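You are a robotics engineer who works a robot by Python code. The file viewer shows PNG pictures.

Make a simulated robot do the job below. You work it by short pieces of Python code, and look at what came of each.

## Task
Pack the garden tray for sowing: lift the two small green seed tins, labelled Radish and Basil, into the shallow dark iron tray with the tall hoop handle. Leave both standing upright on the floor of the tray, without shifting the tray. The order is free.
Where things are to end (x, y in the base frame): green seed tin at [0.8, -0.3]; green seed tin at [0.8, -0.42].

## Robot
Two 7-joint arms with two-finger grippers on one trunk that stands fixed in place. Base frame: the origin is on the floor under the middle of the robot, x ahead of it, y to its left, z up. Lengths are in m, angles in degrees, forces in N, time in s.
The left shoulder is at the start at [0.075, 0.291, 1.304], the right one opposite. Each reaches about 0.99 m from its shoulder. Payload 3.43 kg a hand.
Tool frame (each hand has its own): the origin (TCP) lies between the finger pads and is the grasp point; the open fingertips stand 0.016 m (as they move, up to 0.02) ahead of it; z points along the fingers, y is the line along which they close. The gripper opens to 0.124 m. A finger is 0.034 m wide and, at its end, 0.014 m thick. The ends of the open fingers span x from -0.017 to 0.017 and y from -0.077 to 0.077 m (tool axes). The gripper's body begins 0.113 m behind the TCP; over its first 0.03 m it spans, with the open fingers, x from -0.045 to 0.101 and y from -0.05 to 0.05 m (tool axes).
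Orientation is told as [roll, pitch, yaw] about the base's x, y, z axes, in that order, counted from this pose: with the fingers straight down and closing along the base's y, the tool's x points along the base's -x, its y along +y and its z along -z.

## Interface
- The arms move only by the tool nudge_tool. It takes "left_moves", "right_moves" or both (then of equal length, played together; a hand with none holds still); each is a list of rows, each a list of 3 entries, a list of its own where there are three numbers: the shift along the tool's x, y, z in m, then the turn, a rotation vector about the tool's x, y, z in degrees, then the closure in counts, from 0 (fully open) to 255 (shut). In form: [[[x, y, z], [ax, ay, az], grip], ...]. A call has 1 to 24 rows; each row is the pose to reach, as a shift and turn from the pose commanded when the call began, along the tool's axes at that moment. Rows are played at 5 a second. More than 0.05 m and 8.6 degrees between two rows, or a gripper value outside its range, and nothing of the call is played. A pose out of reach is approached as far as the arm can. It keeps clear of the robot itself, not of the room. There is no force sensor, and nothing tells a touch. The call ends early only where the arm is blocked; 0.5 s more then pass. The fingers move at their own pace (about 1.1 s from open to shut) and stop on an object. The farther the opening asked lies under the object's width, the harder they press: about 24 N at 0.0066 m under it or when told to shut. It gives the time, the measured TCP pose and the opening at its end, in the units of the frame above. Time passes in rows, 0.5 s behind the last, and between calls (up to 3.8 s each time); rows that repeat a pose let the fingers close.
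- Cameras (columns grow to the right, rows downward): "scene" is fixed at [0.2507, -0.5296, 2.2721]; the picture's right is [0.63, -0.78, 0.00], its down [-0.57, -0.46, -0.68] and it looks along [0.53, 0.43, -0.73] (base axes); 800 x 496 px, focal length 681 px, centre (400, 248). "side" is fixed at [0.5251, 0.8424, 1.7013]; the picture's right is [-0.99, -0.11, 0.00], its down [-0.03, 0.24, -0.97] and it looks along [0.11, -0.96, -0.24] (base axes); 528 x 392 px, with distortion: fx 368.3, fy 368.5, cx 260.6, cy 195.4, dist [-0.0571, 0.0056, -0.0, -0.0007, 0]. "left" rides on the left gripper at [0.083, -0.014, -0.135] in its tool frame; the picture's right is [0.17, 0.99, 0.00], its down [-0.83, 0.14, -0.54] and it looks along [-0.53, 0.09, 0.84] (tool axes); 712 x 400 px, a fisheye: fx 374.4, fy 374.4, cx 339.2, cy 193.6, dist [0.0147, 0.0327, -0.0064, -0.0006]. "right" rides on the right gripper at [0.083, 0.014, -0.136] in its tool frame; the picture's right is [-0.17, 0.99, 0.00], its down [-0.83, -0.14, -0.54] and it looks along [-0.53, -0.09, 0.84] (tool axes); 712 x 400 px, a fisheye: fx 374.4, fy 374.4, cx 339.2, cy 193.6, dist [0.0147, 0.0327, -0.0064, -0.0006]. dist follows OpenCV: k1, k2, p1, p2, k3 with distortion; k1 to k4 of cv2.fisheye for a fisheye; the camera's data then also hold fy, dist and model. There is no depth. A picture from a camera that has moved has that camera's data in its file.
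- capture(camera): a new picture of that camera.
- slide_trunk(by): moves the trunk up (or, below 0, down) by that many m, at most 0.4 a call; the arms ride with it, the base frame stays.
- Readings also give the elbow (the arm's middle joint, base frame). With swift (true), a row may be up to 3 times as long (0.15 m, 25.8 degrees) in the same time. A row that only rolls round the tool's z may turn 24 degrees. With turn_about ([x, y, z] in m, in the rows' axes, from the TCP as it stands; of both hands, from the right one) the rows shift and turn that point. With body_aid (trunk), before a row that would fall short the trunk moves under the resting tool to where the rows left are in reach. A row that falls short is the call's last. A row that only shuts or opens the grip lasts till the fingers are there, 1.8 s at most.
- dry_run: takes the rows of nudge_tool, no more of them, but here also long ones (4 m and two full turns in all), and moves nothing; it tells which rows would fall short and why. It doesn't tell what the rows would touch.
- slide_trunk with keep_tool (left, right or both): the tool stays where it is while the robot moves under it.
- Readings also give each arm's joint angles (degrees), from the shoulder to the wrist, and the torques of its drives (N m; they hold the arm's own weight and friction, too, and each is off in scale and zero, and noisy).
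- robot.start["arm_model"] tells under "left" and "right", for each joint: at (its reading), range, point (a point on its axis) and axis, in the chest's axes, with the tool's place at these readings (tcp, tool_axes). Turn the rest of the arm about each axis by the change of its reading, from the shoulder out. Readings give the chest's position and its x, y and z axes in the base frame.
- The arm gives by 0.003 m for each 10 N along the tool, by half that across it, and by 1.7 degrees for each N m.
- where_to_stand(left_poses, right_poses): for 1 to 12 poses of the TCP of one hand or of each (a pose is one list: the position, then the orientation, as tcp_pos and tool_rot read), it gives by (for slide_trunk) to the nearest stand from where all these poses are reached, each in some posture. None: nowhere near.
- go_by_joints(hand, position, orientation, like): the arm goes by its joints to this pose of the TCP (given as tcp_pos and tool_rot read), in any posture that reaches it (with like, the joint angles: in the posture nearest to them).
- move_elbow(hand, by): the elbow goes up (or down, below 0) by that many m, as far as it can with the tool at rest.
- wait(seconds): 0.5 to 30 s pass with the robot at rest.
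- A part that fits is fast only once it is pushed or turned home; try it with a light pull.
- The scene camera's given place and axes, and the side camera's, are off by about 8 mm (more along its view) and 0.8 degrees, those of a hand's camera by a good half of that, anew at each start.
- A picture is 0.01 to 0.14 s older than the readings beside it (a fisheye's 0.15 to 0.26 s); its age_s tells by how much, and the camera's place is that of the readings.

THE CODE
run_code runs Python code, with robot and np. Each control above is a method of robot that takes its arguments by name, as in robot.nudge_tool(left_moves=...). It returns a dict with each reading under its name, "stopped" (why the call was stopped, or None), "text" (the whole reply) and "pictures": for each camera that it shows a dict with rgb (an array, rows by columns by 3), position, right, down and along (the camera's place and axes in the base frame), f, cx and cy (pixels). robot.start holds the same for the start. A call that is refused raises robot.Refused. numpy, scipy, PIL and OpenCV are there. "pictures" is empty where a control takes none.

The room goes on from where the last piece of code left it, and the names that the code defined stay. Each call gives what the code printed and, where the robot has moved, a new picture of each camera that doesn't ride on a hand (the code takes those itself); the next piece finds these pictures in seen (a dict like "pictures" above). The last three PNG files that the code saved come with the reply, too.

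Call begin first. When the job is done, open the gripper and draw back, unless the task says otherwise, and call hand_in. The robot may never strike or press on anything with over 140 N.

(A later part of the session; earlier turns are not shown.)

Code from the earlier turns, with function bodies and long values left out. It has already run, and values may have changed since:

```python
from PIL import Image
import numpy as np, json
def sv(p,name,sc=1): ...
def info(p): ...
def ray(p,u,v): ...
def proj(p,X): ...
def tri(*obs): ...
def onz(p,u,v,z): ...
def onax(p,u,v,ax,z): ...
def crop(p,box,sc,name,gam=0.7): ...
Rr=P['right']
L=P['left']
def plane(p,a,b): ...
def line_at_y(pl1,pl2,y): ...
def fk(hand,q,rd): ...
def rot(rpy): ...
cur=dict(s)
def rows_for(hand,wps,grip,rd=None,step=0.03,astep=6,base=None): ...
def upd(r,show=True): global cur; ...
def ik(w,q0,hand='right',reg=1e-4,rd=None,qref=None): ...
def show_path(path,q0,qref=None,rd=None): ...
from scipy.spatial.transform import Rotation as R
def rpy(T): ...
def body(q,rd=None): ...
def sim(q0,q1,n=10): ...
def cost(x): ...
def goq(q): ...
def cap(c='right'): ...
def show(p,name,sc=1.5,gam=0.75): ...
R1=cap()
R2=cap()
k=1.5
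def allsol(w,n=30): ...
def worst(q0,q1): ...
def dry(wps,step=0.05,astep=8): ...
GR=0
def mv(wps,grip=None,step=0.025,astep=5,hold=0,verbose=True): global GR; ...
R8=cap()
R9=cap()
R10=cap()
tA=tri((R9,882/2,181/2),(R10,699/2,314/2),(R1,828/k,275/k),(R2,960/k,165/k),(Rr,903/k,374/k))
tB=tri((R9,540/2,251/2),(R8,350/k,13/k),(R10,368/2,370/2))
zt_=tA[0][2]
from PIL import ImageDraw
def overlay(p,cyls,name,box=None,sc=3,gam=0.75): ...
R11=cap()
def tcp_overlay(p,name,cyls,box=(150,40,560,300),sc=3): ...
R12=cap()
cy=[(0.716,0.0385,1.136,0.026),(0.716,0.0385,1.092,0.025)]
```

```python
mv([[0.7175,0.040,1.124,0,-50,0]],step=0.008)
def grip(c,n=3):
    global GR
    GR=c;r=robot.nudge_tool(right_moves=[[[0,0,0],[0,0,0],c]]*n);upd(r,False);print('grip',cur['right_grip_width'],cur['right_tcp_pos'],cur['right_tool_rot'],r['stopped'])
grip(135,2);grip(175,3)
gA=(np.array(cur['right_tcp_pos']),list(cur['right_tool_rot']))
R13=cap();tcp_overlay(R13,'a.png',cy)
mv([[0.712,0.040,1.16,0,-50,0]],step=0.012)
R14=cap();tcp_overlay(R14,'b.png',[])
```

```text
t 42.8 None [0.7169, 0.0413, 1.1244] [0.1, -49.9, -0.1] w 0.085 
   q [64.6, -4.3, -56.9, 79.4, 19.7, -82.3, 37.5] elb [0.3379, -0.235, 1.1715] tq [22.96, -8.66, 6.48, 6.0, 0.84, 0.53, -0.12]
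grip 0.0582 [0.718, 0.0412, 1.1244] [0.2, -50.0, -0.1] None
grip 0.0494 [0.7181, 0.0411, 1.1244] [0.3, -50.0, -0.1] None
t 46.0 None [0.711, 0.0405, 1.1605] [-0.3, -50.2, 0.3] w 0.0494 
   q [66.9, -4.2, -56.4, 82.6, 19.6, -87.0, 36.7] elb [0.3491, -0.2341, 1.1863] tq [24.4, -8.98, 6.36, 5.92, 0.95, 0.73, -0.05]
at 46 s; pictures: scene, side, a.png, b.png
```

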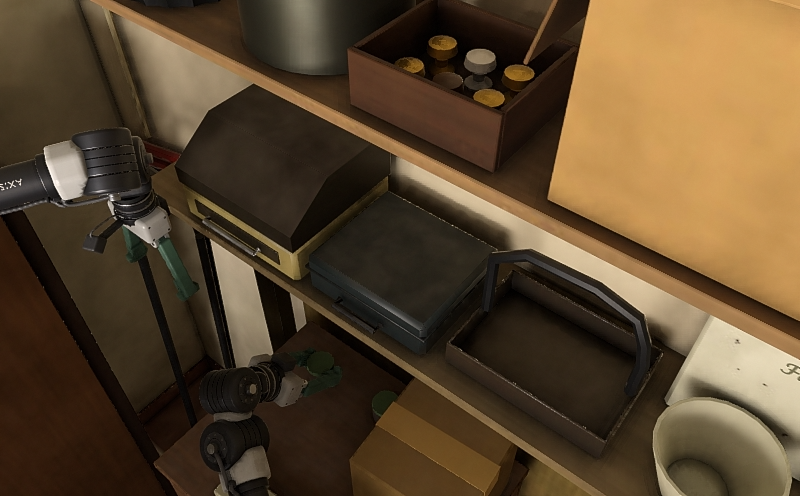

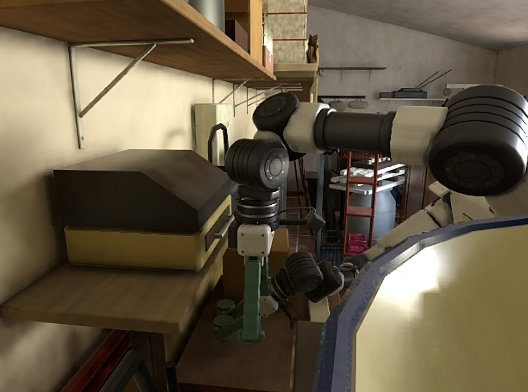

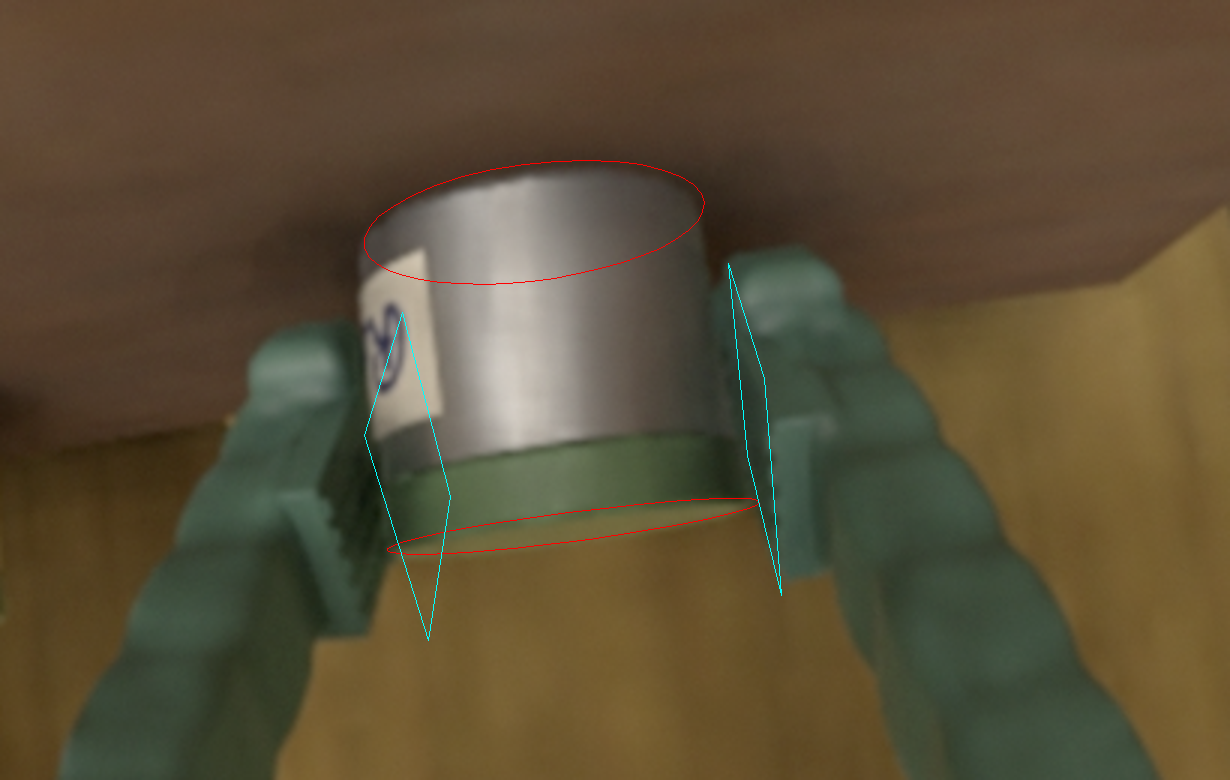

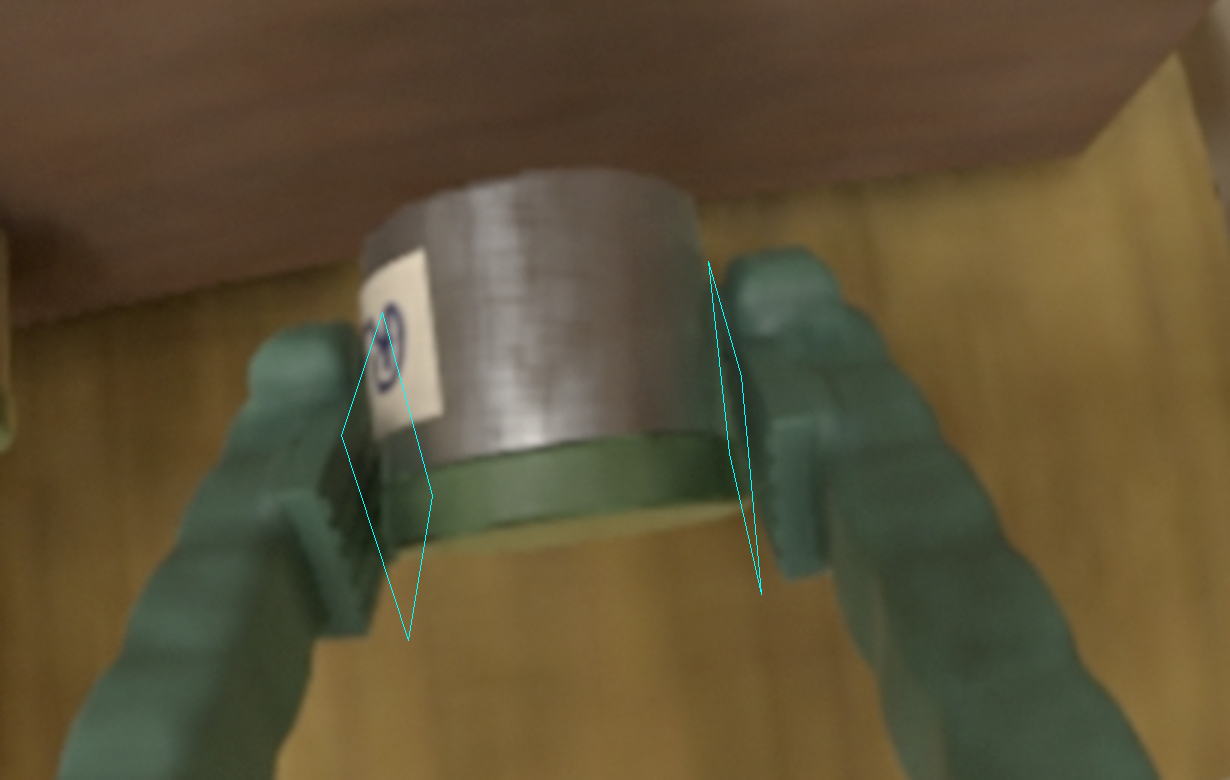

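```python
mv([[0.62,0.01,1.21,0,-52,0],[0.60,-0.03,1.30,0,-61,0],[0.60,-0.08,1.39,0,-69,0]],step=0.02)
mv([[0.605,-0.30,1.425,0,-75,0],[0.615,-0.30,1.50,0,-79,0],[0.67,-0.30,1.55,0,-76,0]],step=0.02)
R15=cap();tcp_overlay(R15,'a.png',[],(0,0,712,400),1.8)
```

```text
t 50.1 None [0.6014, -0.08, 1.3886] [0.1, -68.7, 0.2] w 0.0389 
   q [83.0, 16.1, -60.0, 124.3, 20.9, -110.8, 41.3] elb [0.3915, -0.3693, 1.2801] tq [21.68, -2.86, 7.94, 0.48, 0.56, 0.63, -0.09]
t 54.5 None [0.6684, -0.3008, 1.5514] [0.0, -76.2, -0.2] w 0.0389 
   q [81.9, 15.9, -20.7, 115.5, 46.1, -105.3, -21.5] elb [0.3916, -0.3869, 1.2869] tq [23.23, -0.71, 4.34, 0.95, -0.31, 0.96, -0.03]
at 54 s; pictures: scene, side, a.png
```

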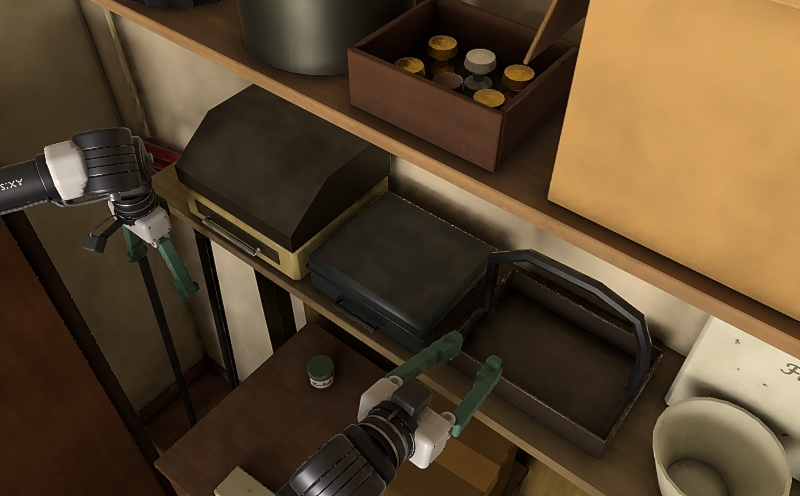

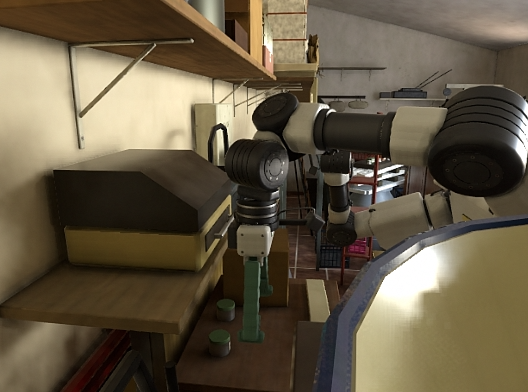

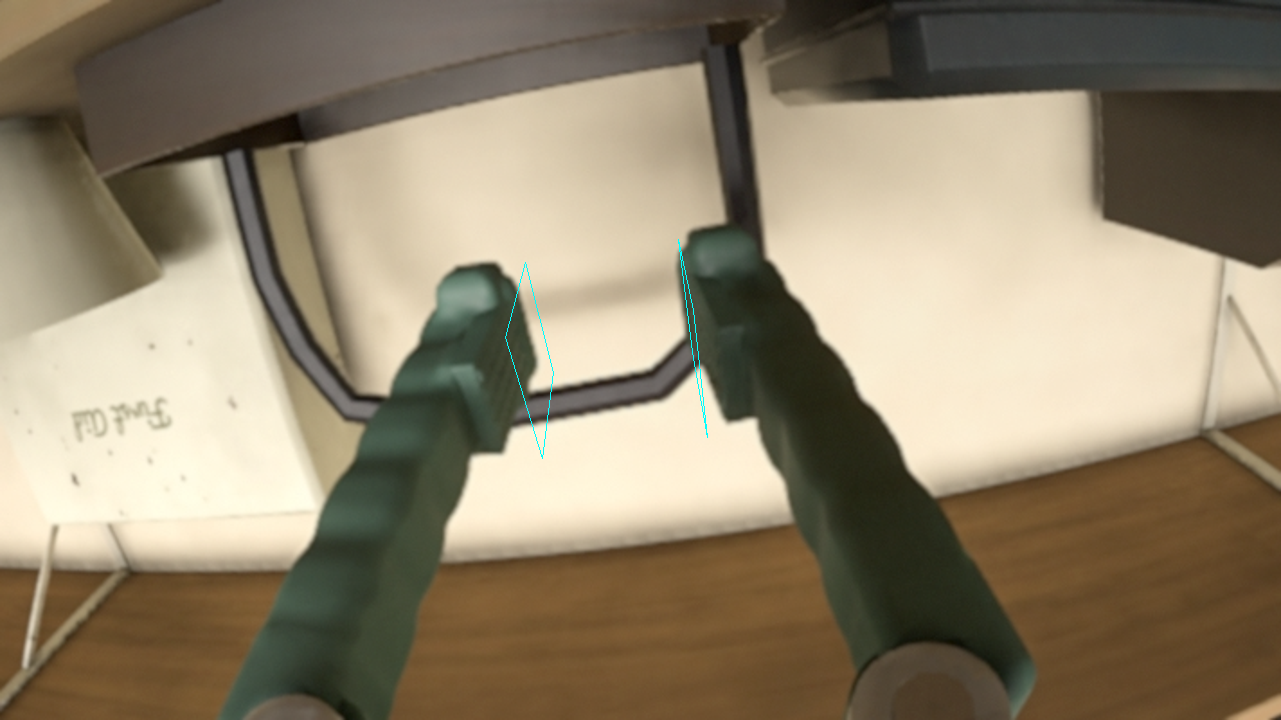

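```python
mv([[0.615,-0.30,1.50,0,-79,0],[0.605,-0.30,1.425,0,-75,0],[0.60,-0.08,1.39,0,-69,0]],grip=60,step=0.025)
mv([[0.60,-0.03,1.30,0,-61,0],[0.61,-0.03,1.21,0,-51,0]])
R16=cap();show(R16,'a.png',2)
mv([[0.635,0.05,1.17,0,-50,0]],hold=1)
R17=cap();show(R17,'b.png',2)
```

```text
t 58.3 None [0.6003, -0.0804, 1.3892] [-0.3, -69.0, 0.2] w 0.0945 
   q [84.0, 16.6, -61.8, 124.1, 21.2, -110.9, 42.8] elb [0.3951, -0.375, 1.2875] tq [21.13, -3.02, 8.74, 1.02, 0.8, 0.75, -0.13]
t 60.7 None [0.6119, -0.0295, 1.2116] [0.4, -51.0, -0.2] w 0.0945 
   q [68.6, 9.3, -62.9, 111.8, 24.4, -105.9, 39.7] elb [0.3543, -0.3236, 1.1886] tq [20.65, -4.89, 7.71, 3.35, 0.55, 0.7, -0.06]
t 62.2 None [0.6315, 0.0493, 1.1696] [0.2, -50.2, -0.3] w 0.0945 
   q [69.2, 0.0, -67.8, 96.7, 23.8, -98.9, 44.4] elb [0.3583, -0.2602, 1.1893] tq [20.96, -8.3, 7.99, 4.41, 0.81, 0.61, -0.09]
at 62 s; pictures: scene, side, a.png, b.png
```

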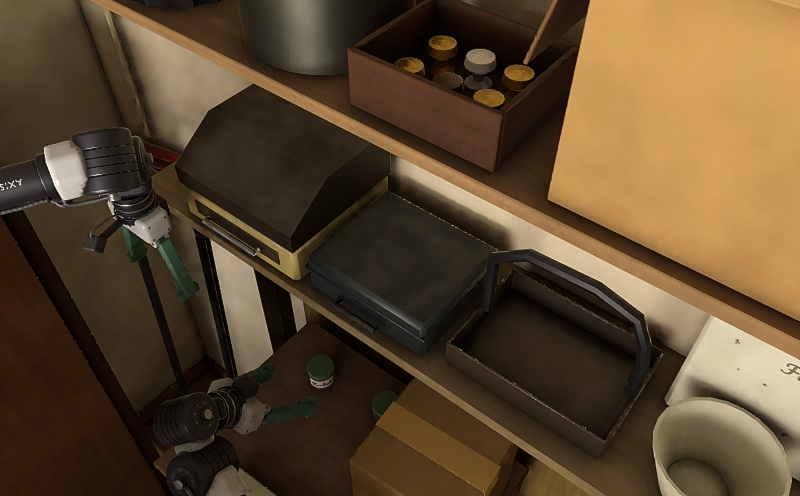

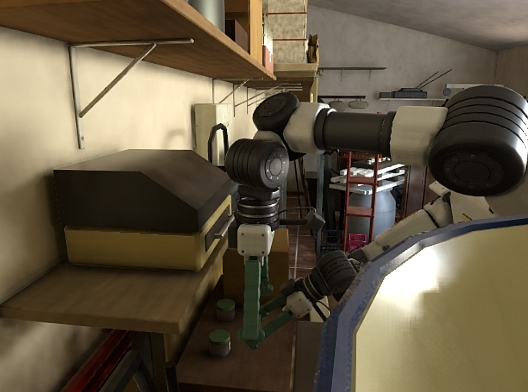

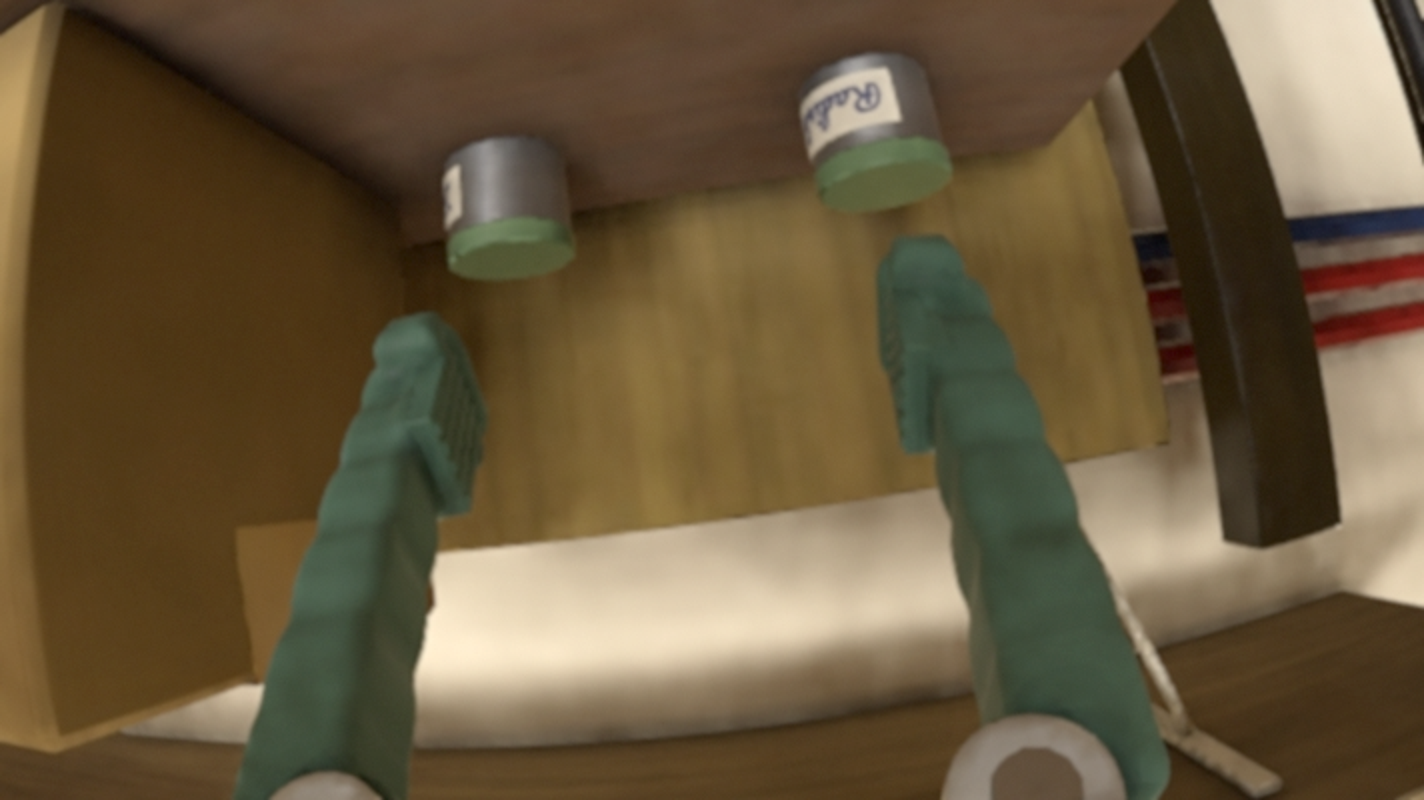

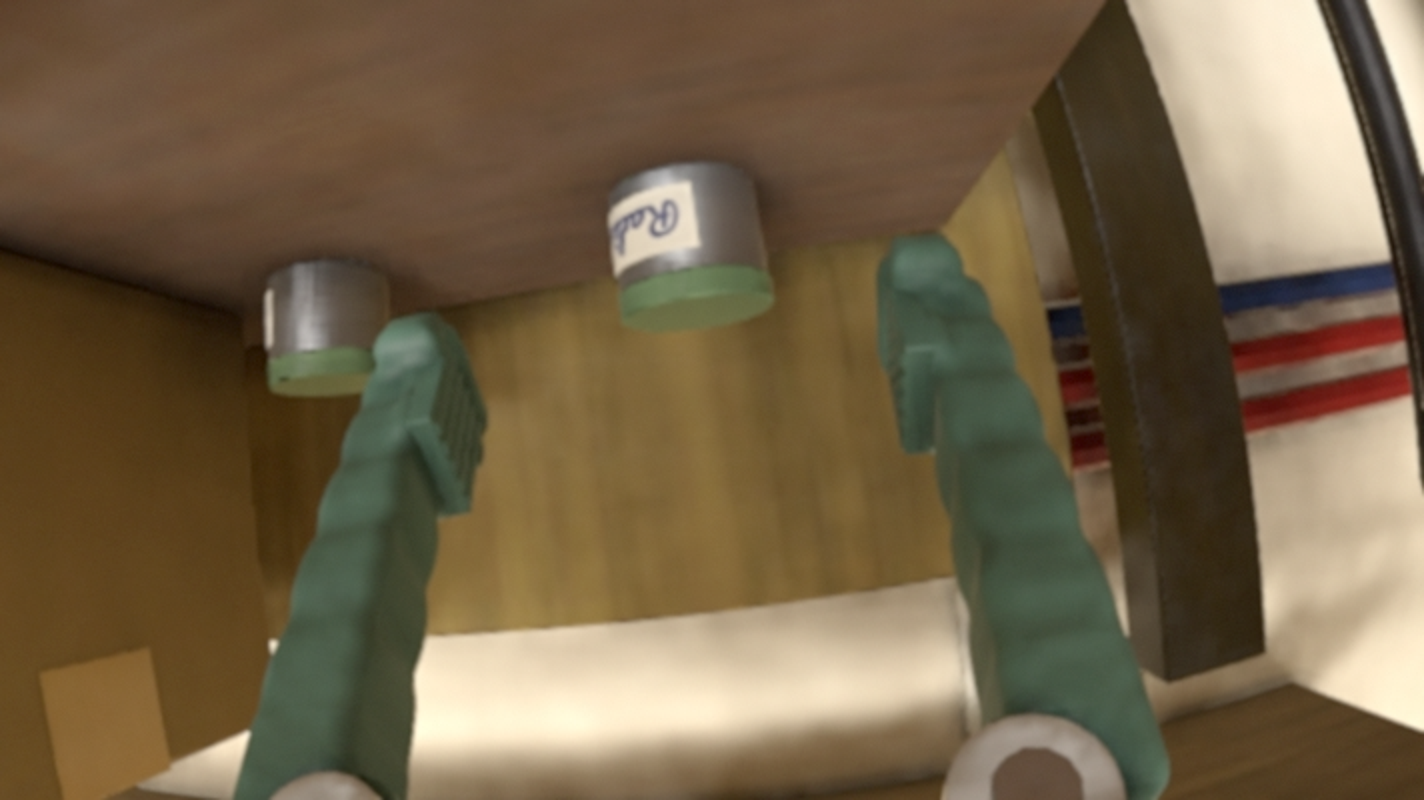

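```python
tA=tri((R16,885/2,186/2),(R17,698/2,312/2));print('A',tA)
tB=tri((R16,511/2,260/2),(R17,328/2,381/2),(R9,540/2,251/2),(R8,350/k,13/k));print('B',tB)
print(onz(R16,885/2,186/2,1.136),onz(R17,698/2,312/2,1.136))
xa,ya=tA[0][:2]
mv([[xa-0.03,ya+0.002,1.15,0,-50,0]],grip=80,step=0.015,hold=2)
R18=cap();cy=[(xa,ya,1.136,0.026),(xa,ya,1.092,0.025)]
tcp_overlay(R18,'a.png',cy)
```

```text
A (array([0.723 , 0.0503, 1.1352]), [0.0005, 0.0005])
B (array([ 0.7339, -0.0999,  1.1363]), [0.0017, 0.0011, 0.0008, 0.0004])
[0.7221 0.0502 1.136 ] [0.7174 0.0504 1.136 ]
t 63.6 None [0.6942, 0.0518, 1.1493] [-0.3, -49.8, 0.0] w 0.0844 
   q [67.0, -4.3, -59.9, 83.8, 21.0, -88.6, 38.9] elb [0.3443, -0.2339, 1.1816] tq [22.26, -9.31, 6.47, 5.79, 0.85, 0.71, -0.01]
at 64 s; pictures: scene, side, a.png
```

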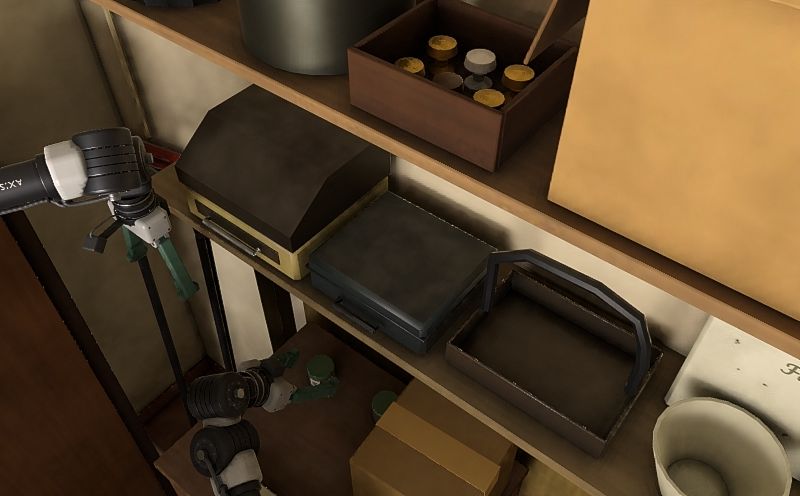

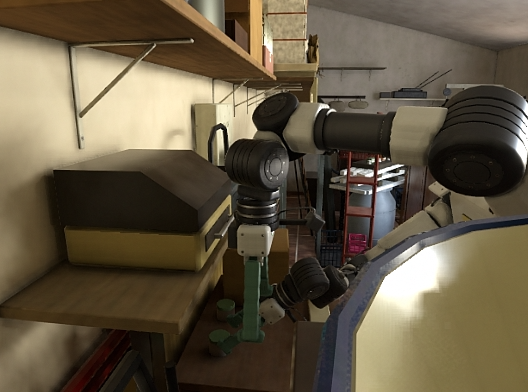

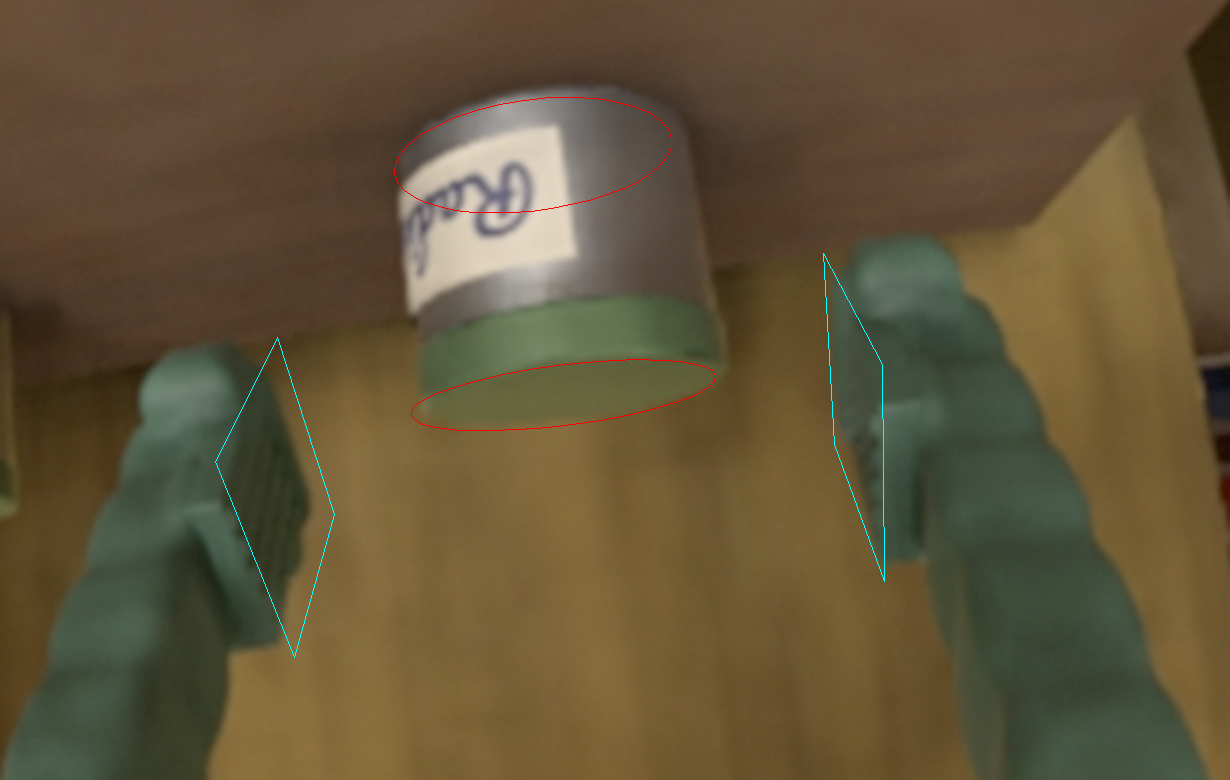

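```python
cmd=[np.array(cur['right_tcp_pos']),rot(cur['right_tool_rot'])]
def fuse(g=0.25):
    cmd[0]=cmd[0]+g*(np.array(cur['right_tcp_pos'])-cmd[0])
    cmd[1]=cmd[1]@R.from_rotvec(g*R.from_matrix(cmd[1].T@rot(cur['right_tool_rot'])).as_rotvec()).as_matrix()
def mv(wps,grip=None,step=0.025,astep=5,hold=0,g=0.25,held=False):
    global GR
    if grip is not None: GR=grip
    rows=rows_for('right',wps,GR,step=step,astep=astep,base=cmd)
    rows+= [rows[-1]]*hold
    assert len(rows)<=24,len(rows)
    t=robot.dry_run(right_moves=rows)['text']
    if 'every row' not in t: print('NOT RUN',t); raise RuntimeError(t)
    r=robot.nudge_tool(right_moves=rows);upd(r,False)
    cmd[0]=np.array(wps[-1][:3],float);cmd[1]=rot(wps[-1][3:6]);fuse(g)
    print('t',r['time_s'],r['stopped'],cur['right_tcp_pos'],cur['right_tool_rot'],'w',cur['right_grip_width'],'\n   q',cur['right_joint angles'],'elb',cur['right_elbow'],'tq',cur['right_joint torques'])
    if r['stopped'] or 'out of reach' in r['text']:
        cmd[0]=np.array(cur['right_tcp_pos']);cmd[1]=rot(cur['right_tool_rot']);print(r['text']); raise RuntimeError('stopped')
    if held and cur['right_grip_width']<0.045: raise RuntimeError('lost the tin')
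    return r
mv([[0.726,0.0525,1.1215,0,-50,0]],step=0.008,hold=1,g=0.5)
R19=cap();cy=[(0.722,0.0515,1.136,0.026),(0.722,0.0515,1.092,0.025)]
tcp_overlay(R19,'a.png',cy)
tcp_overlay(cap('left'),'b.png',cy,(30,90,210,250),6)
tcp_overlay(cap('scene'),'c.png',cy,(270,335,370,415),11)
```

```text
t 65.2 None [0.7262, 0.0537, 1.1216] [0.1, -50.0, 0.1] w 0.0844 
   q [65.5, -6.4, -56.5, 75.6, 19.0, -80.3, 37.8] elb [0.3391, -0.2199, 1.1787] tq [23.16, -9.54, 5.58, 6.51, 0.83, 0.65, -0.08]
at 65 s; pictures: scene, side, a.png, b.png, c.png
```

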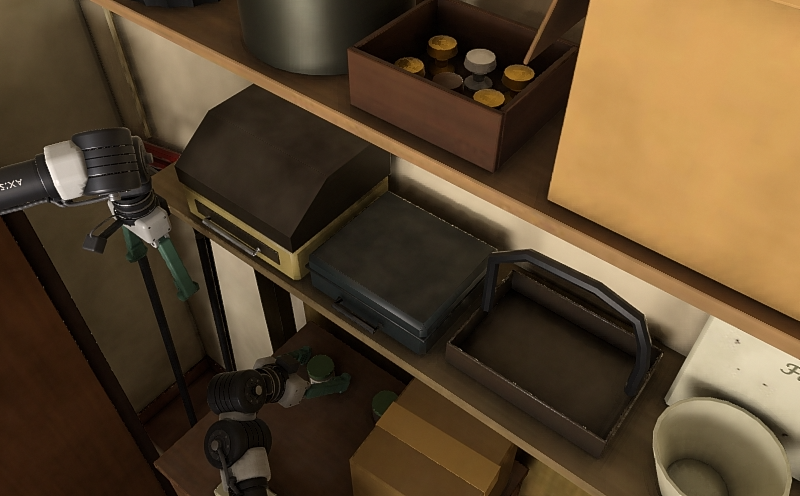

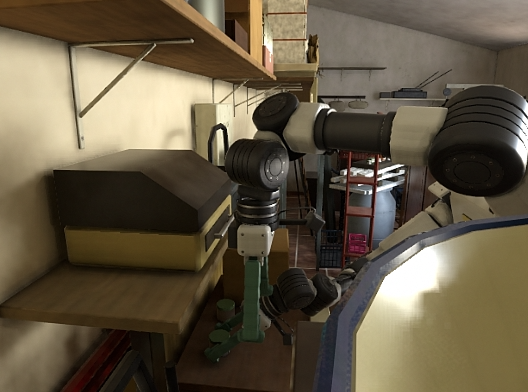

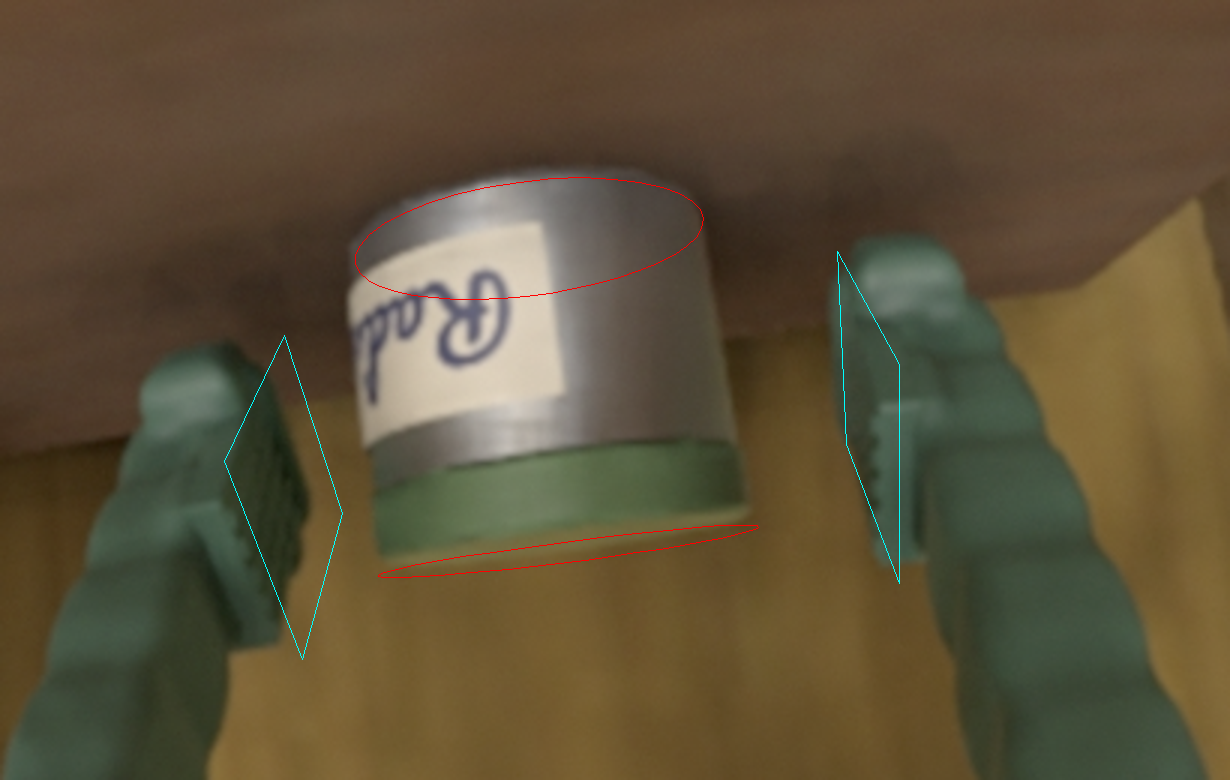

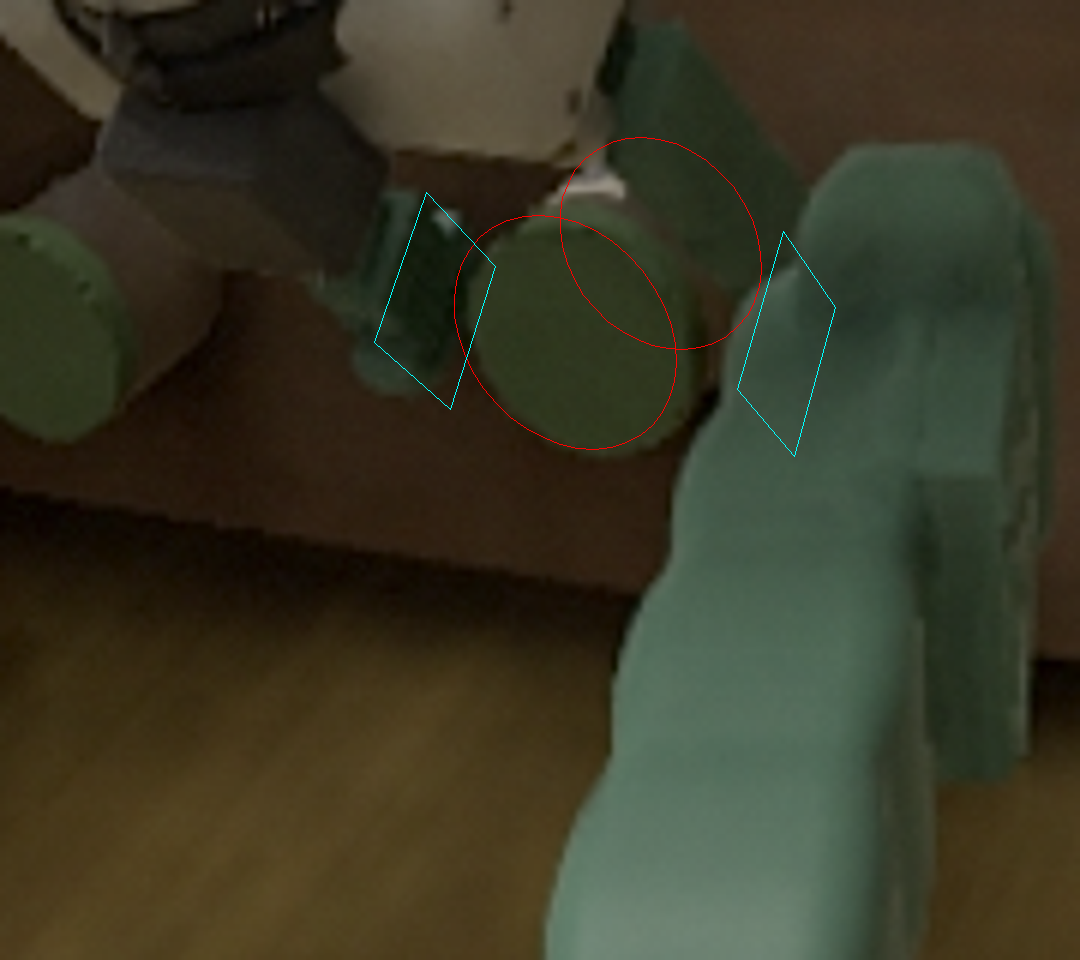

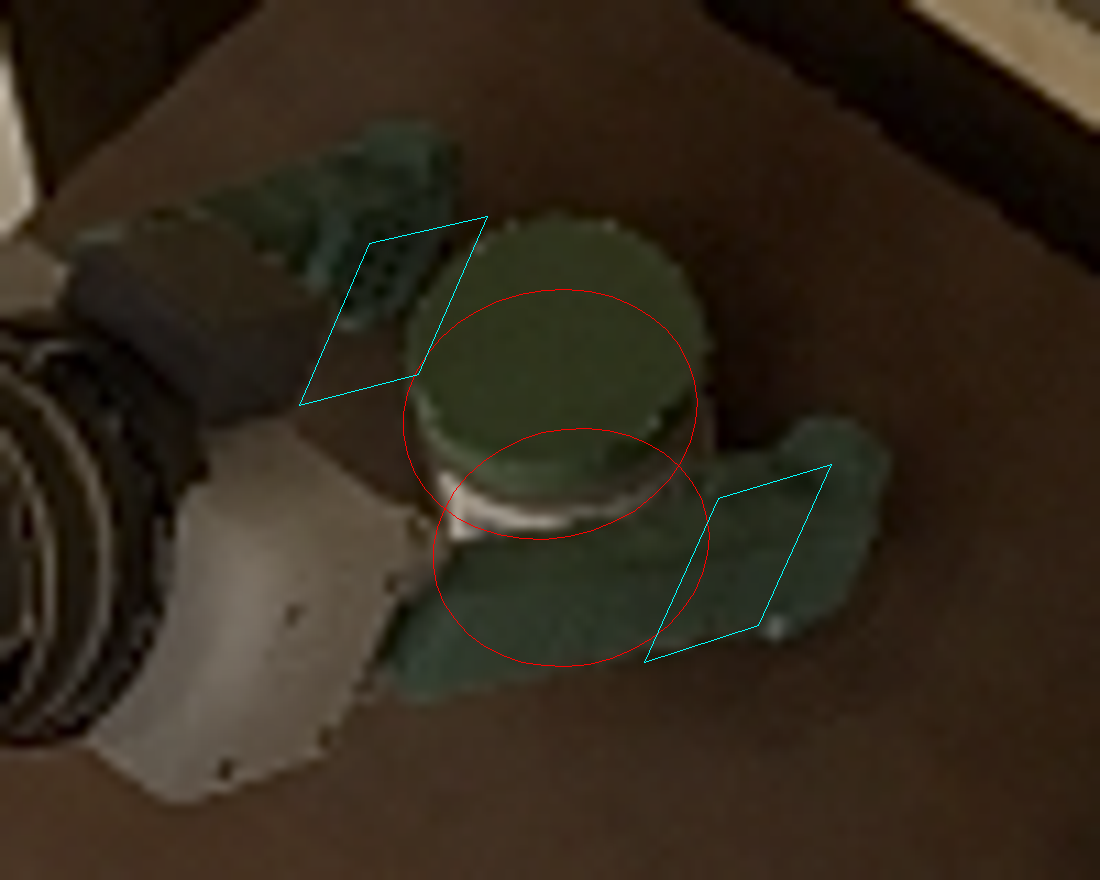

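```python
mv([[0.726,0.0515,1.121,0,-50,0]],g=0.4)
grip(135,2);fuse();grip(255,4);fuse()
zA=cmd[0][2];print('cmd',cmd[0],rpy(cmd[1]))
G0=cap()
mv([[0.726,0.0515,1.129,0,-50,0]],step=0.004,held=True)
upd(robot.wait(seconds=5),False);print(cur['right_grip_width'])
G1=cap()
mv([[0.69,0.04,1.131,0,-50,0]],step=0.015,held=True)
G2=cap()
def strip(ps,name,box=(230,60,450,280),sc=2.4):
    ims=[Image.fromarray((255*(p['rgb']/255.)**0.75).astype(np.uint8)).crop(box) for p in ps]
    w,h=ims[0].size;o=Image.new('RGB',(w*len(ims),h))
    for i,m in enumerate(ims):o.paste(m,(i*w,0))
    o.resize((int(o.width*sc),int(h*sc)),Image.BICUBIC).save(name)
strip([G0,G1,G2],'a.png')
```

```text
t 65.7 None [0.7274, 0.0513, 1.1209] [0.1, -50.0, 0.1] w 0.0844 
   q [65.4, -6.1, -56.5, 75.9, 19.0, -80.4, 37.7] elb [0.3395, -0.2226, 1.1748] tq [22.84, -9.87, 6.31, 6.13, 0.71, 0.72, -0.09]
grip 0.0586 [0.7274, 0.0513, 1.1209] [0.1, -50.0, 0.1] None
grip 0.0482 [0.7274, 0.0513, 1.1209] [0.1, -50.2, 0.2] None
cmd [0.7269275  0.0513675  1.12093375] [  0.06630631 -50.04998273   0.09121627]
t 69.1 None [0.7251, 0.0516, 1.1283] [0.1, -50.1, 0.3] w 0.0482 
   q [65.7, -6.1, -56.4, 76.7, 19.0, -81.3, 37.5] elb [0.3382, -0.2223, 1.1756] tq [23.93, -10.03, 5.89, 5.95, 0.95, 0.76, -0.06]
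0.0482
t 75.1 None [0.6899, 0.0403, 1.1304] [-0.3, -49.9, 0.1] w 0.0482 
   q [65.2, -2.1, -61.1, 85.5, 21.9, -87.4, 39.1] elb [0.3356, -0.2525, 1.1701] tq [22.18, -9.8, 6.89, 5.47, 0.85, 0.6, -0.07]
at 75 s; pictures: scene, side, a.png
```

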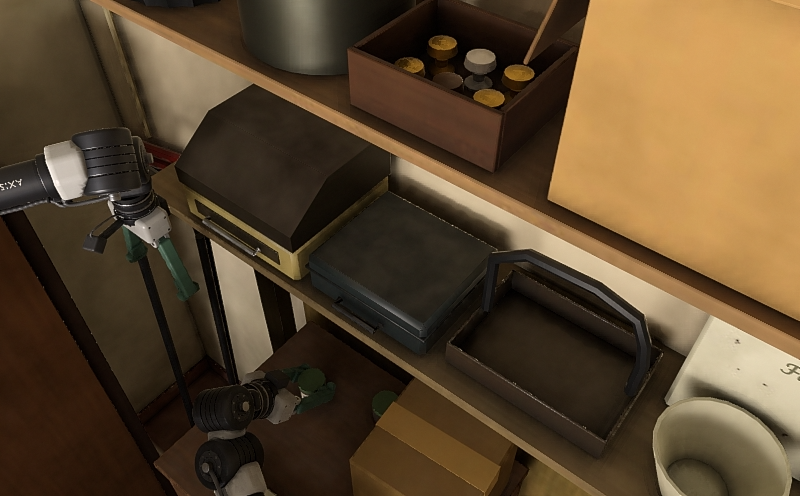

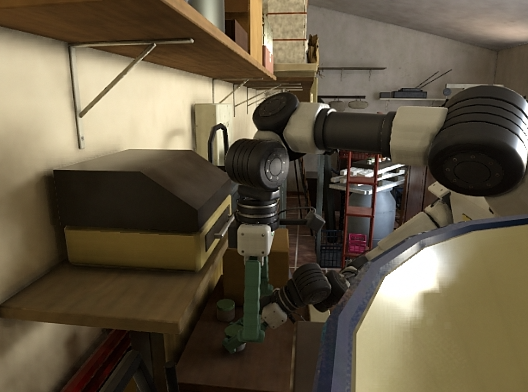

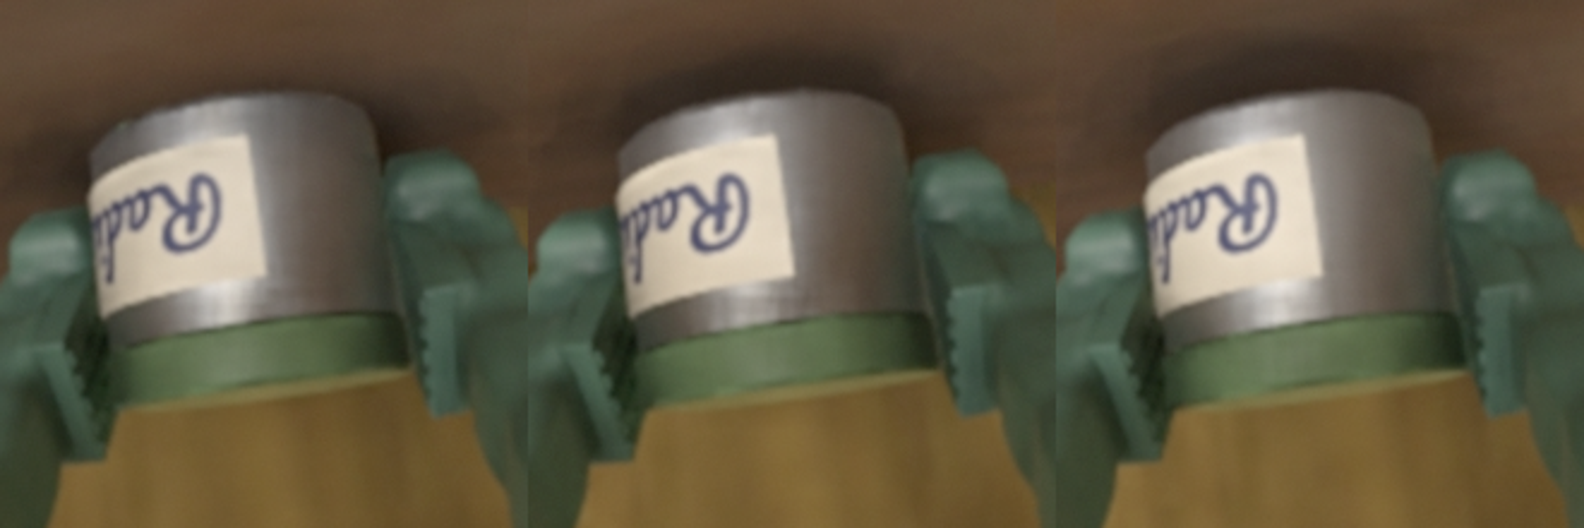

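```python
mv([[0.705,0.04,1.14,0,-50,0],[0.66,0.03,1.145,0,-51,0]],step=0.02,held=True)
mv([[0.63,0.02,1.17,0,-51,0]],step=0.012,held=True)
G3=cap()
mv([[0.615,0.0,1.23,0,-54,0]],step=0.012,held=True)
G4=cap()
strip([G0,G3,G4],'a.png')
```

```text
t 76.4 None [0.6595, 0.0321, 1.1455] [0.2, -50.8, -0.3] w 0.0482 
   q [66.4, 1.6, -65.2, 93.7, 23.9, -92.6, 41.5] elb [0.3443, -0.2742, 1.1767] tq [21.61, -8.8, 7.94, 4.89, 0.72, 0.5, -0.08]
t 77.6 None [0.6304, 0.0192, 1.1702] [0.2, -50.8, -0.3] w 0.0482 
   q [68.3, 4.3, -67.3, 101.5, 24.4, -99.3, 43.3] elb [0.3514, -0.2923, 1.1868] tq [21.49, -6.78, 8.01, 4.57, 0.73, 0.59, -0.03]
t 79.3 None [0.6139, 0.0007, 1.2306] [-0.5, -54.0, 0.2] w 0.0482 
   q [73.9, 6.9, -68.1, 109.0, 25.3, -106.2, 43.6] elb [0.3709, -0.3091, 1.2157] tq [21.98, -5.45, 8.91, 3.36, 0.63, 0.61, -0.05]
at 79 s; pictures: scene, side, a.png
```

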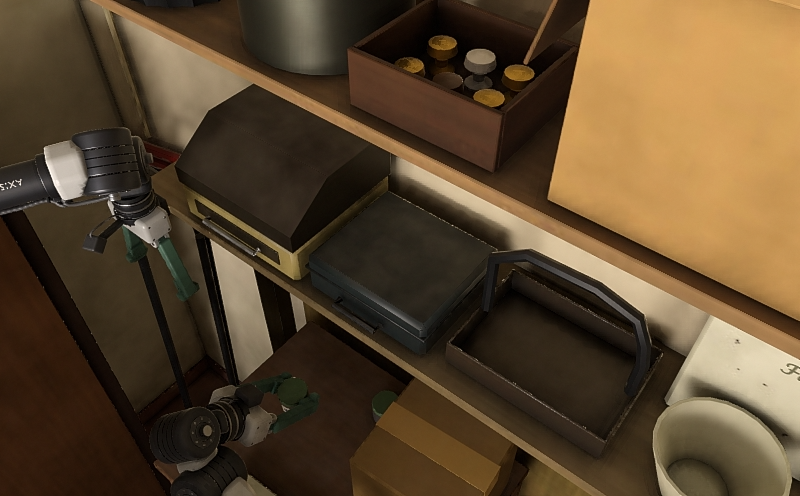

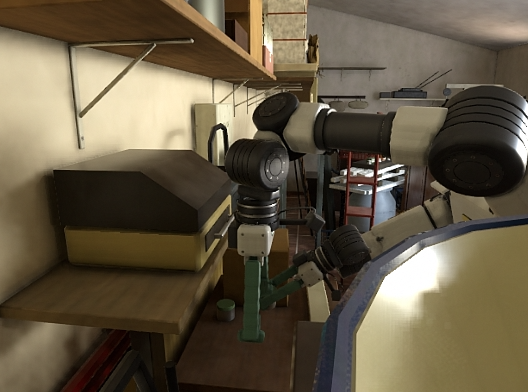

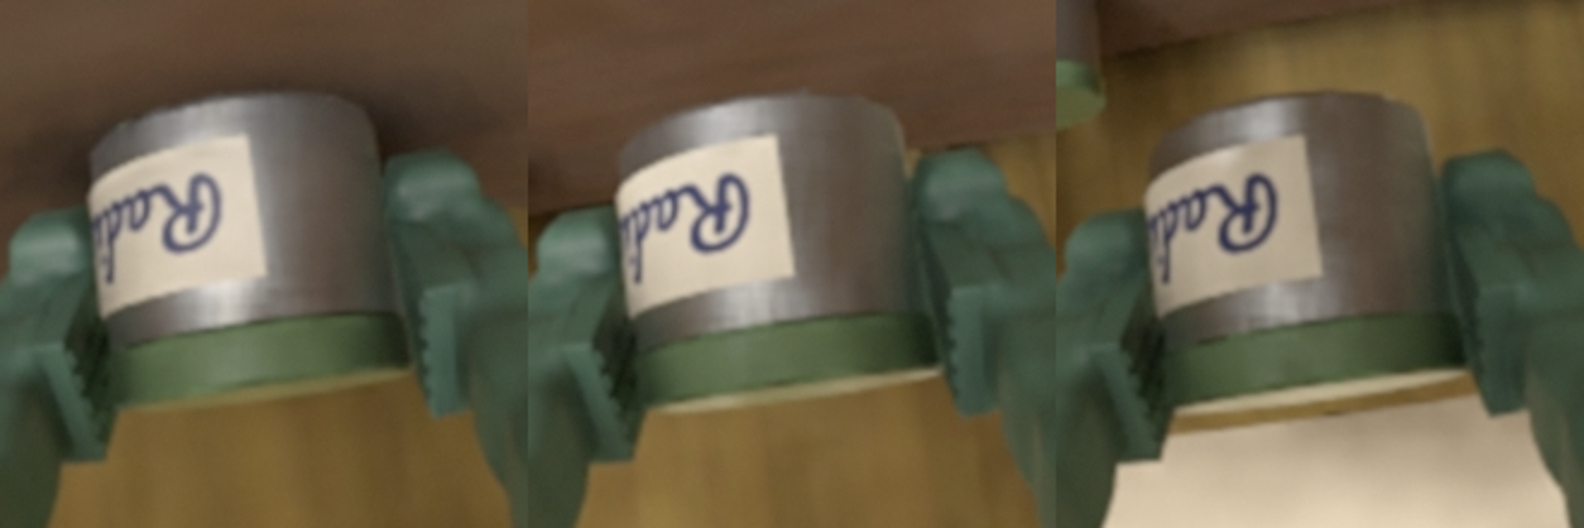

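```python
mv([[0.60,-0.03,1.30,0,-61,0],[0.60,-0.08,1.385,0,-69,0]],step=0.014,held=True)
mv([[0.605,-0.30,1.41,0,-74,0]],step=0.015,held=True)
G5=cap()
mv([[0.615,-0.30,1.50,0,-79,0],[0.67,-0.30,1.55,0,-76,0]],step=0.014,held=True)
G6=cap()
strip([G0,G5,G6],'a.png')
```

```text
t 82.4 None [0.5996, -0.0806, 1.3861] [0.0, -68.7, 0.1] w 0.0482 
   q [84.5, 17.0, -62.6, 124.5, 23.5, -111.1, 41.5] elb [0.3943, -0.3765, 1.2864] tq [21.64, -2.37, 8.57, 0.7, 0.65, 0.74, -0.08]
t 85.8 None [0.6047, -0.3003, 1.411] [-0.6, -74.3, 0.5] w 0.0482 
   q [62.6, 29.6, -30.3, 135.5, 50.9, -101.3, -9.9] elb [0.3087, -0.4655, 1.1937] tq [18.99, 2.3, 5.7, 0.52, -0.05, 1.2, -0.16]
t 88.7 None [0.6689, -0.2992, 1.5498] [0.5, -76.2, -0.4] w 0.0482 
   q [82.1, 16.2, -21.6, 115.1, 49.5, -105.3, -24.0] elb [0.3891, -0.3865, 1.2827] tq [22.82, 0.15, 3.65, 1.28, -0.27, 1.12, -0.05]
at 89 s; pictures: scene, side, a.png
```

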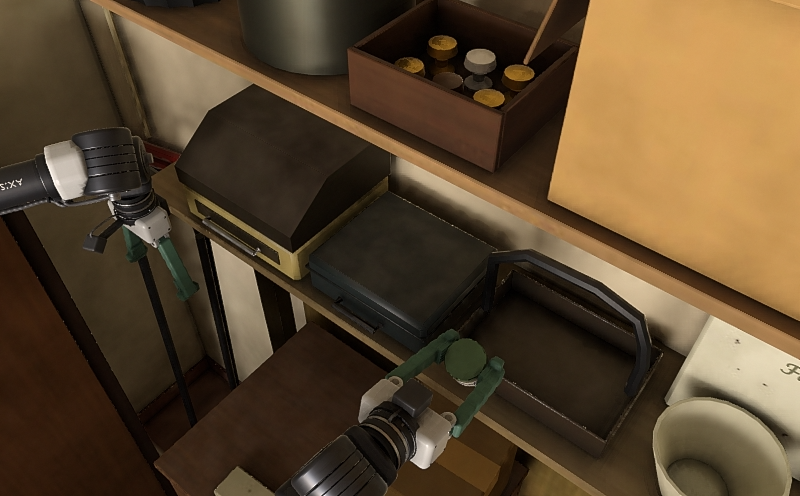

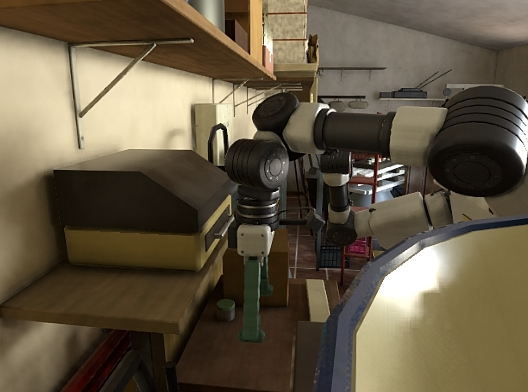

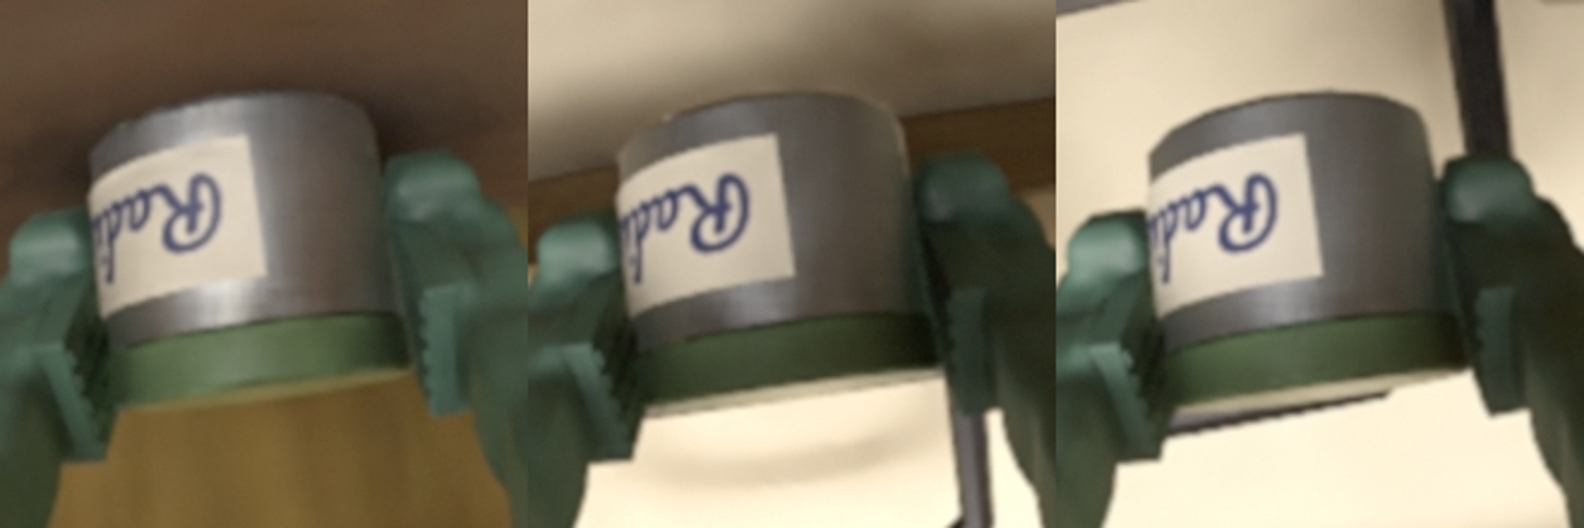

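```python
mv([[0.75,-0.30,1.54,0,-62,0],[0.803,-0.30,1.51,0,-51,0]],step=0.012,astep=3,held=True)
mv([[0.803,-0.30,1.483,0,-50,0]],step=0.007,held=True,hold=1)
G7=cap();show(G7,'a.png',2,0.6)
crop(cap('scene'),(420,240,680,460),5,'b.png',0.5)
```

```text
t 91.7 None [0.8049, -0.2982, 1.5099] [-0.3, -51.3, 0.5] w 0.0482 
   q [96.9, 2.5, -11.8, 69.5, 42.5, -102.1, -33.1] elb [0.4245, -0.3022, 1.3846] tq [27.57, -2.36, 1.43, 4.2, -0.27, 0.82, -0.09]
t 92.9 None [0.8027, -0.3003, 1.4835] [-0.1, -50.1, 0.3] w 0.0482 
   q [94.0, 3.0, -12.1, 71.5, 42.7, -102.6, -32.9] elb [0.419, -0.3047, 1.3581] tq [29.02, -2.47, 1.68, 4.7, -0.38, 0.77, -0.18]
at 93 s; pictures: scene, side, a.png, b.png
```

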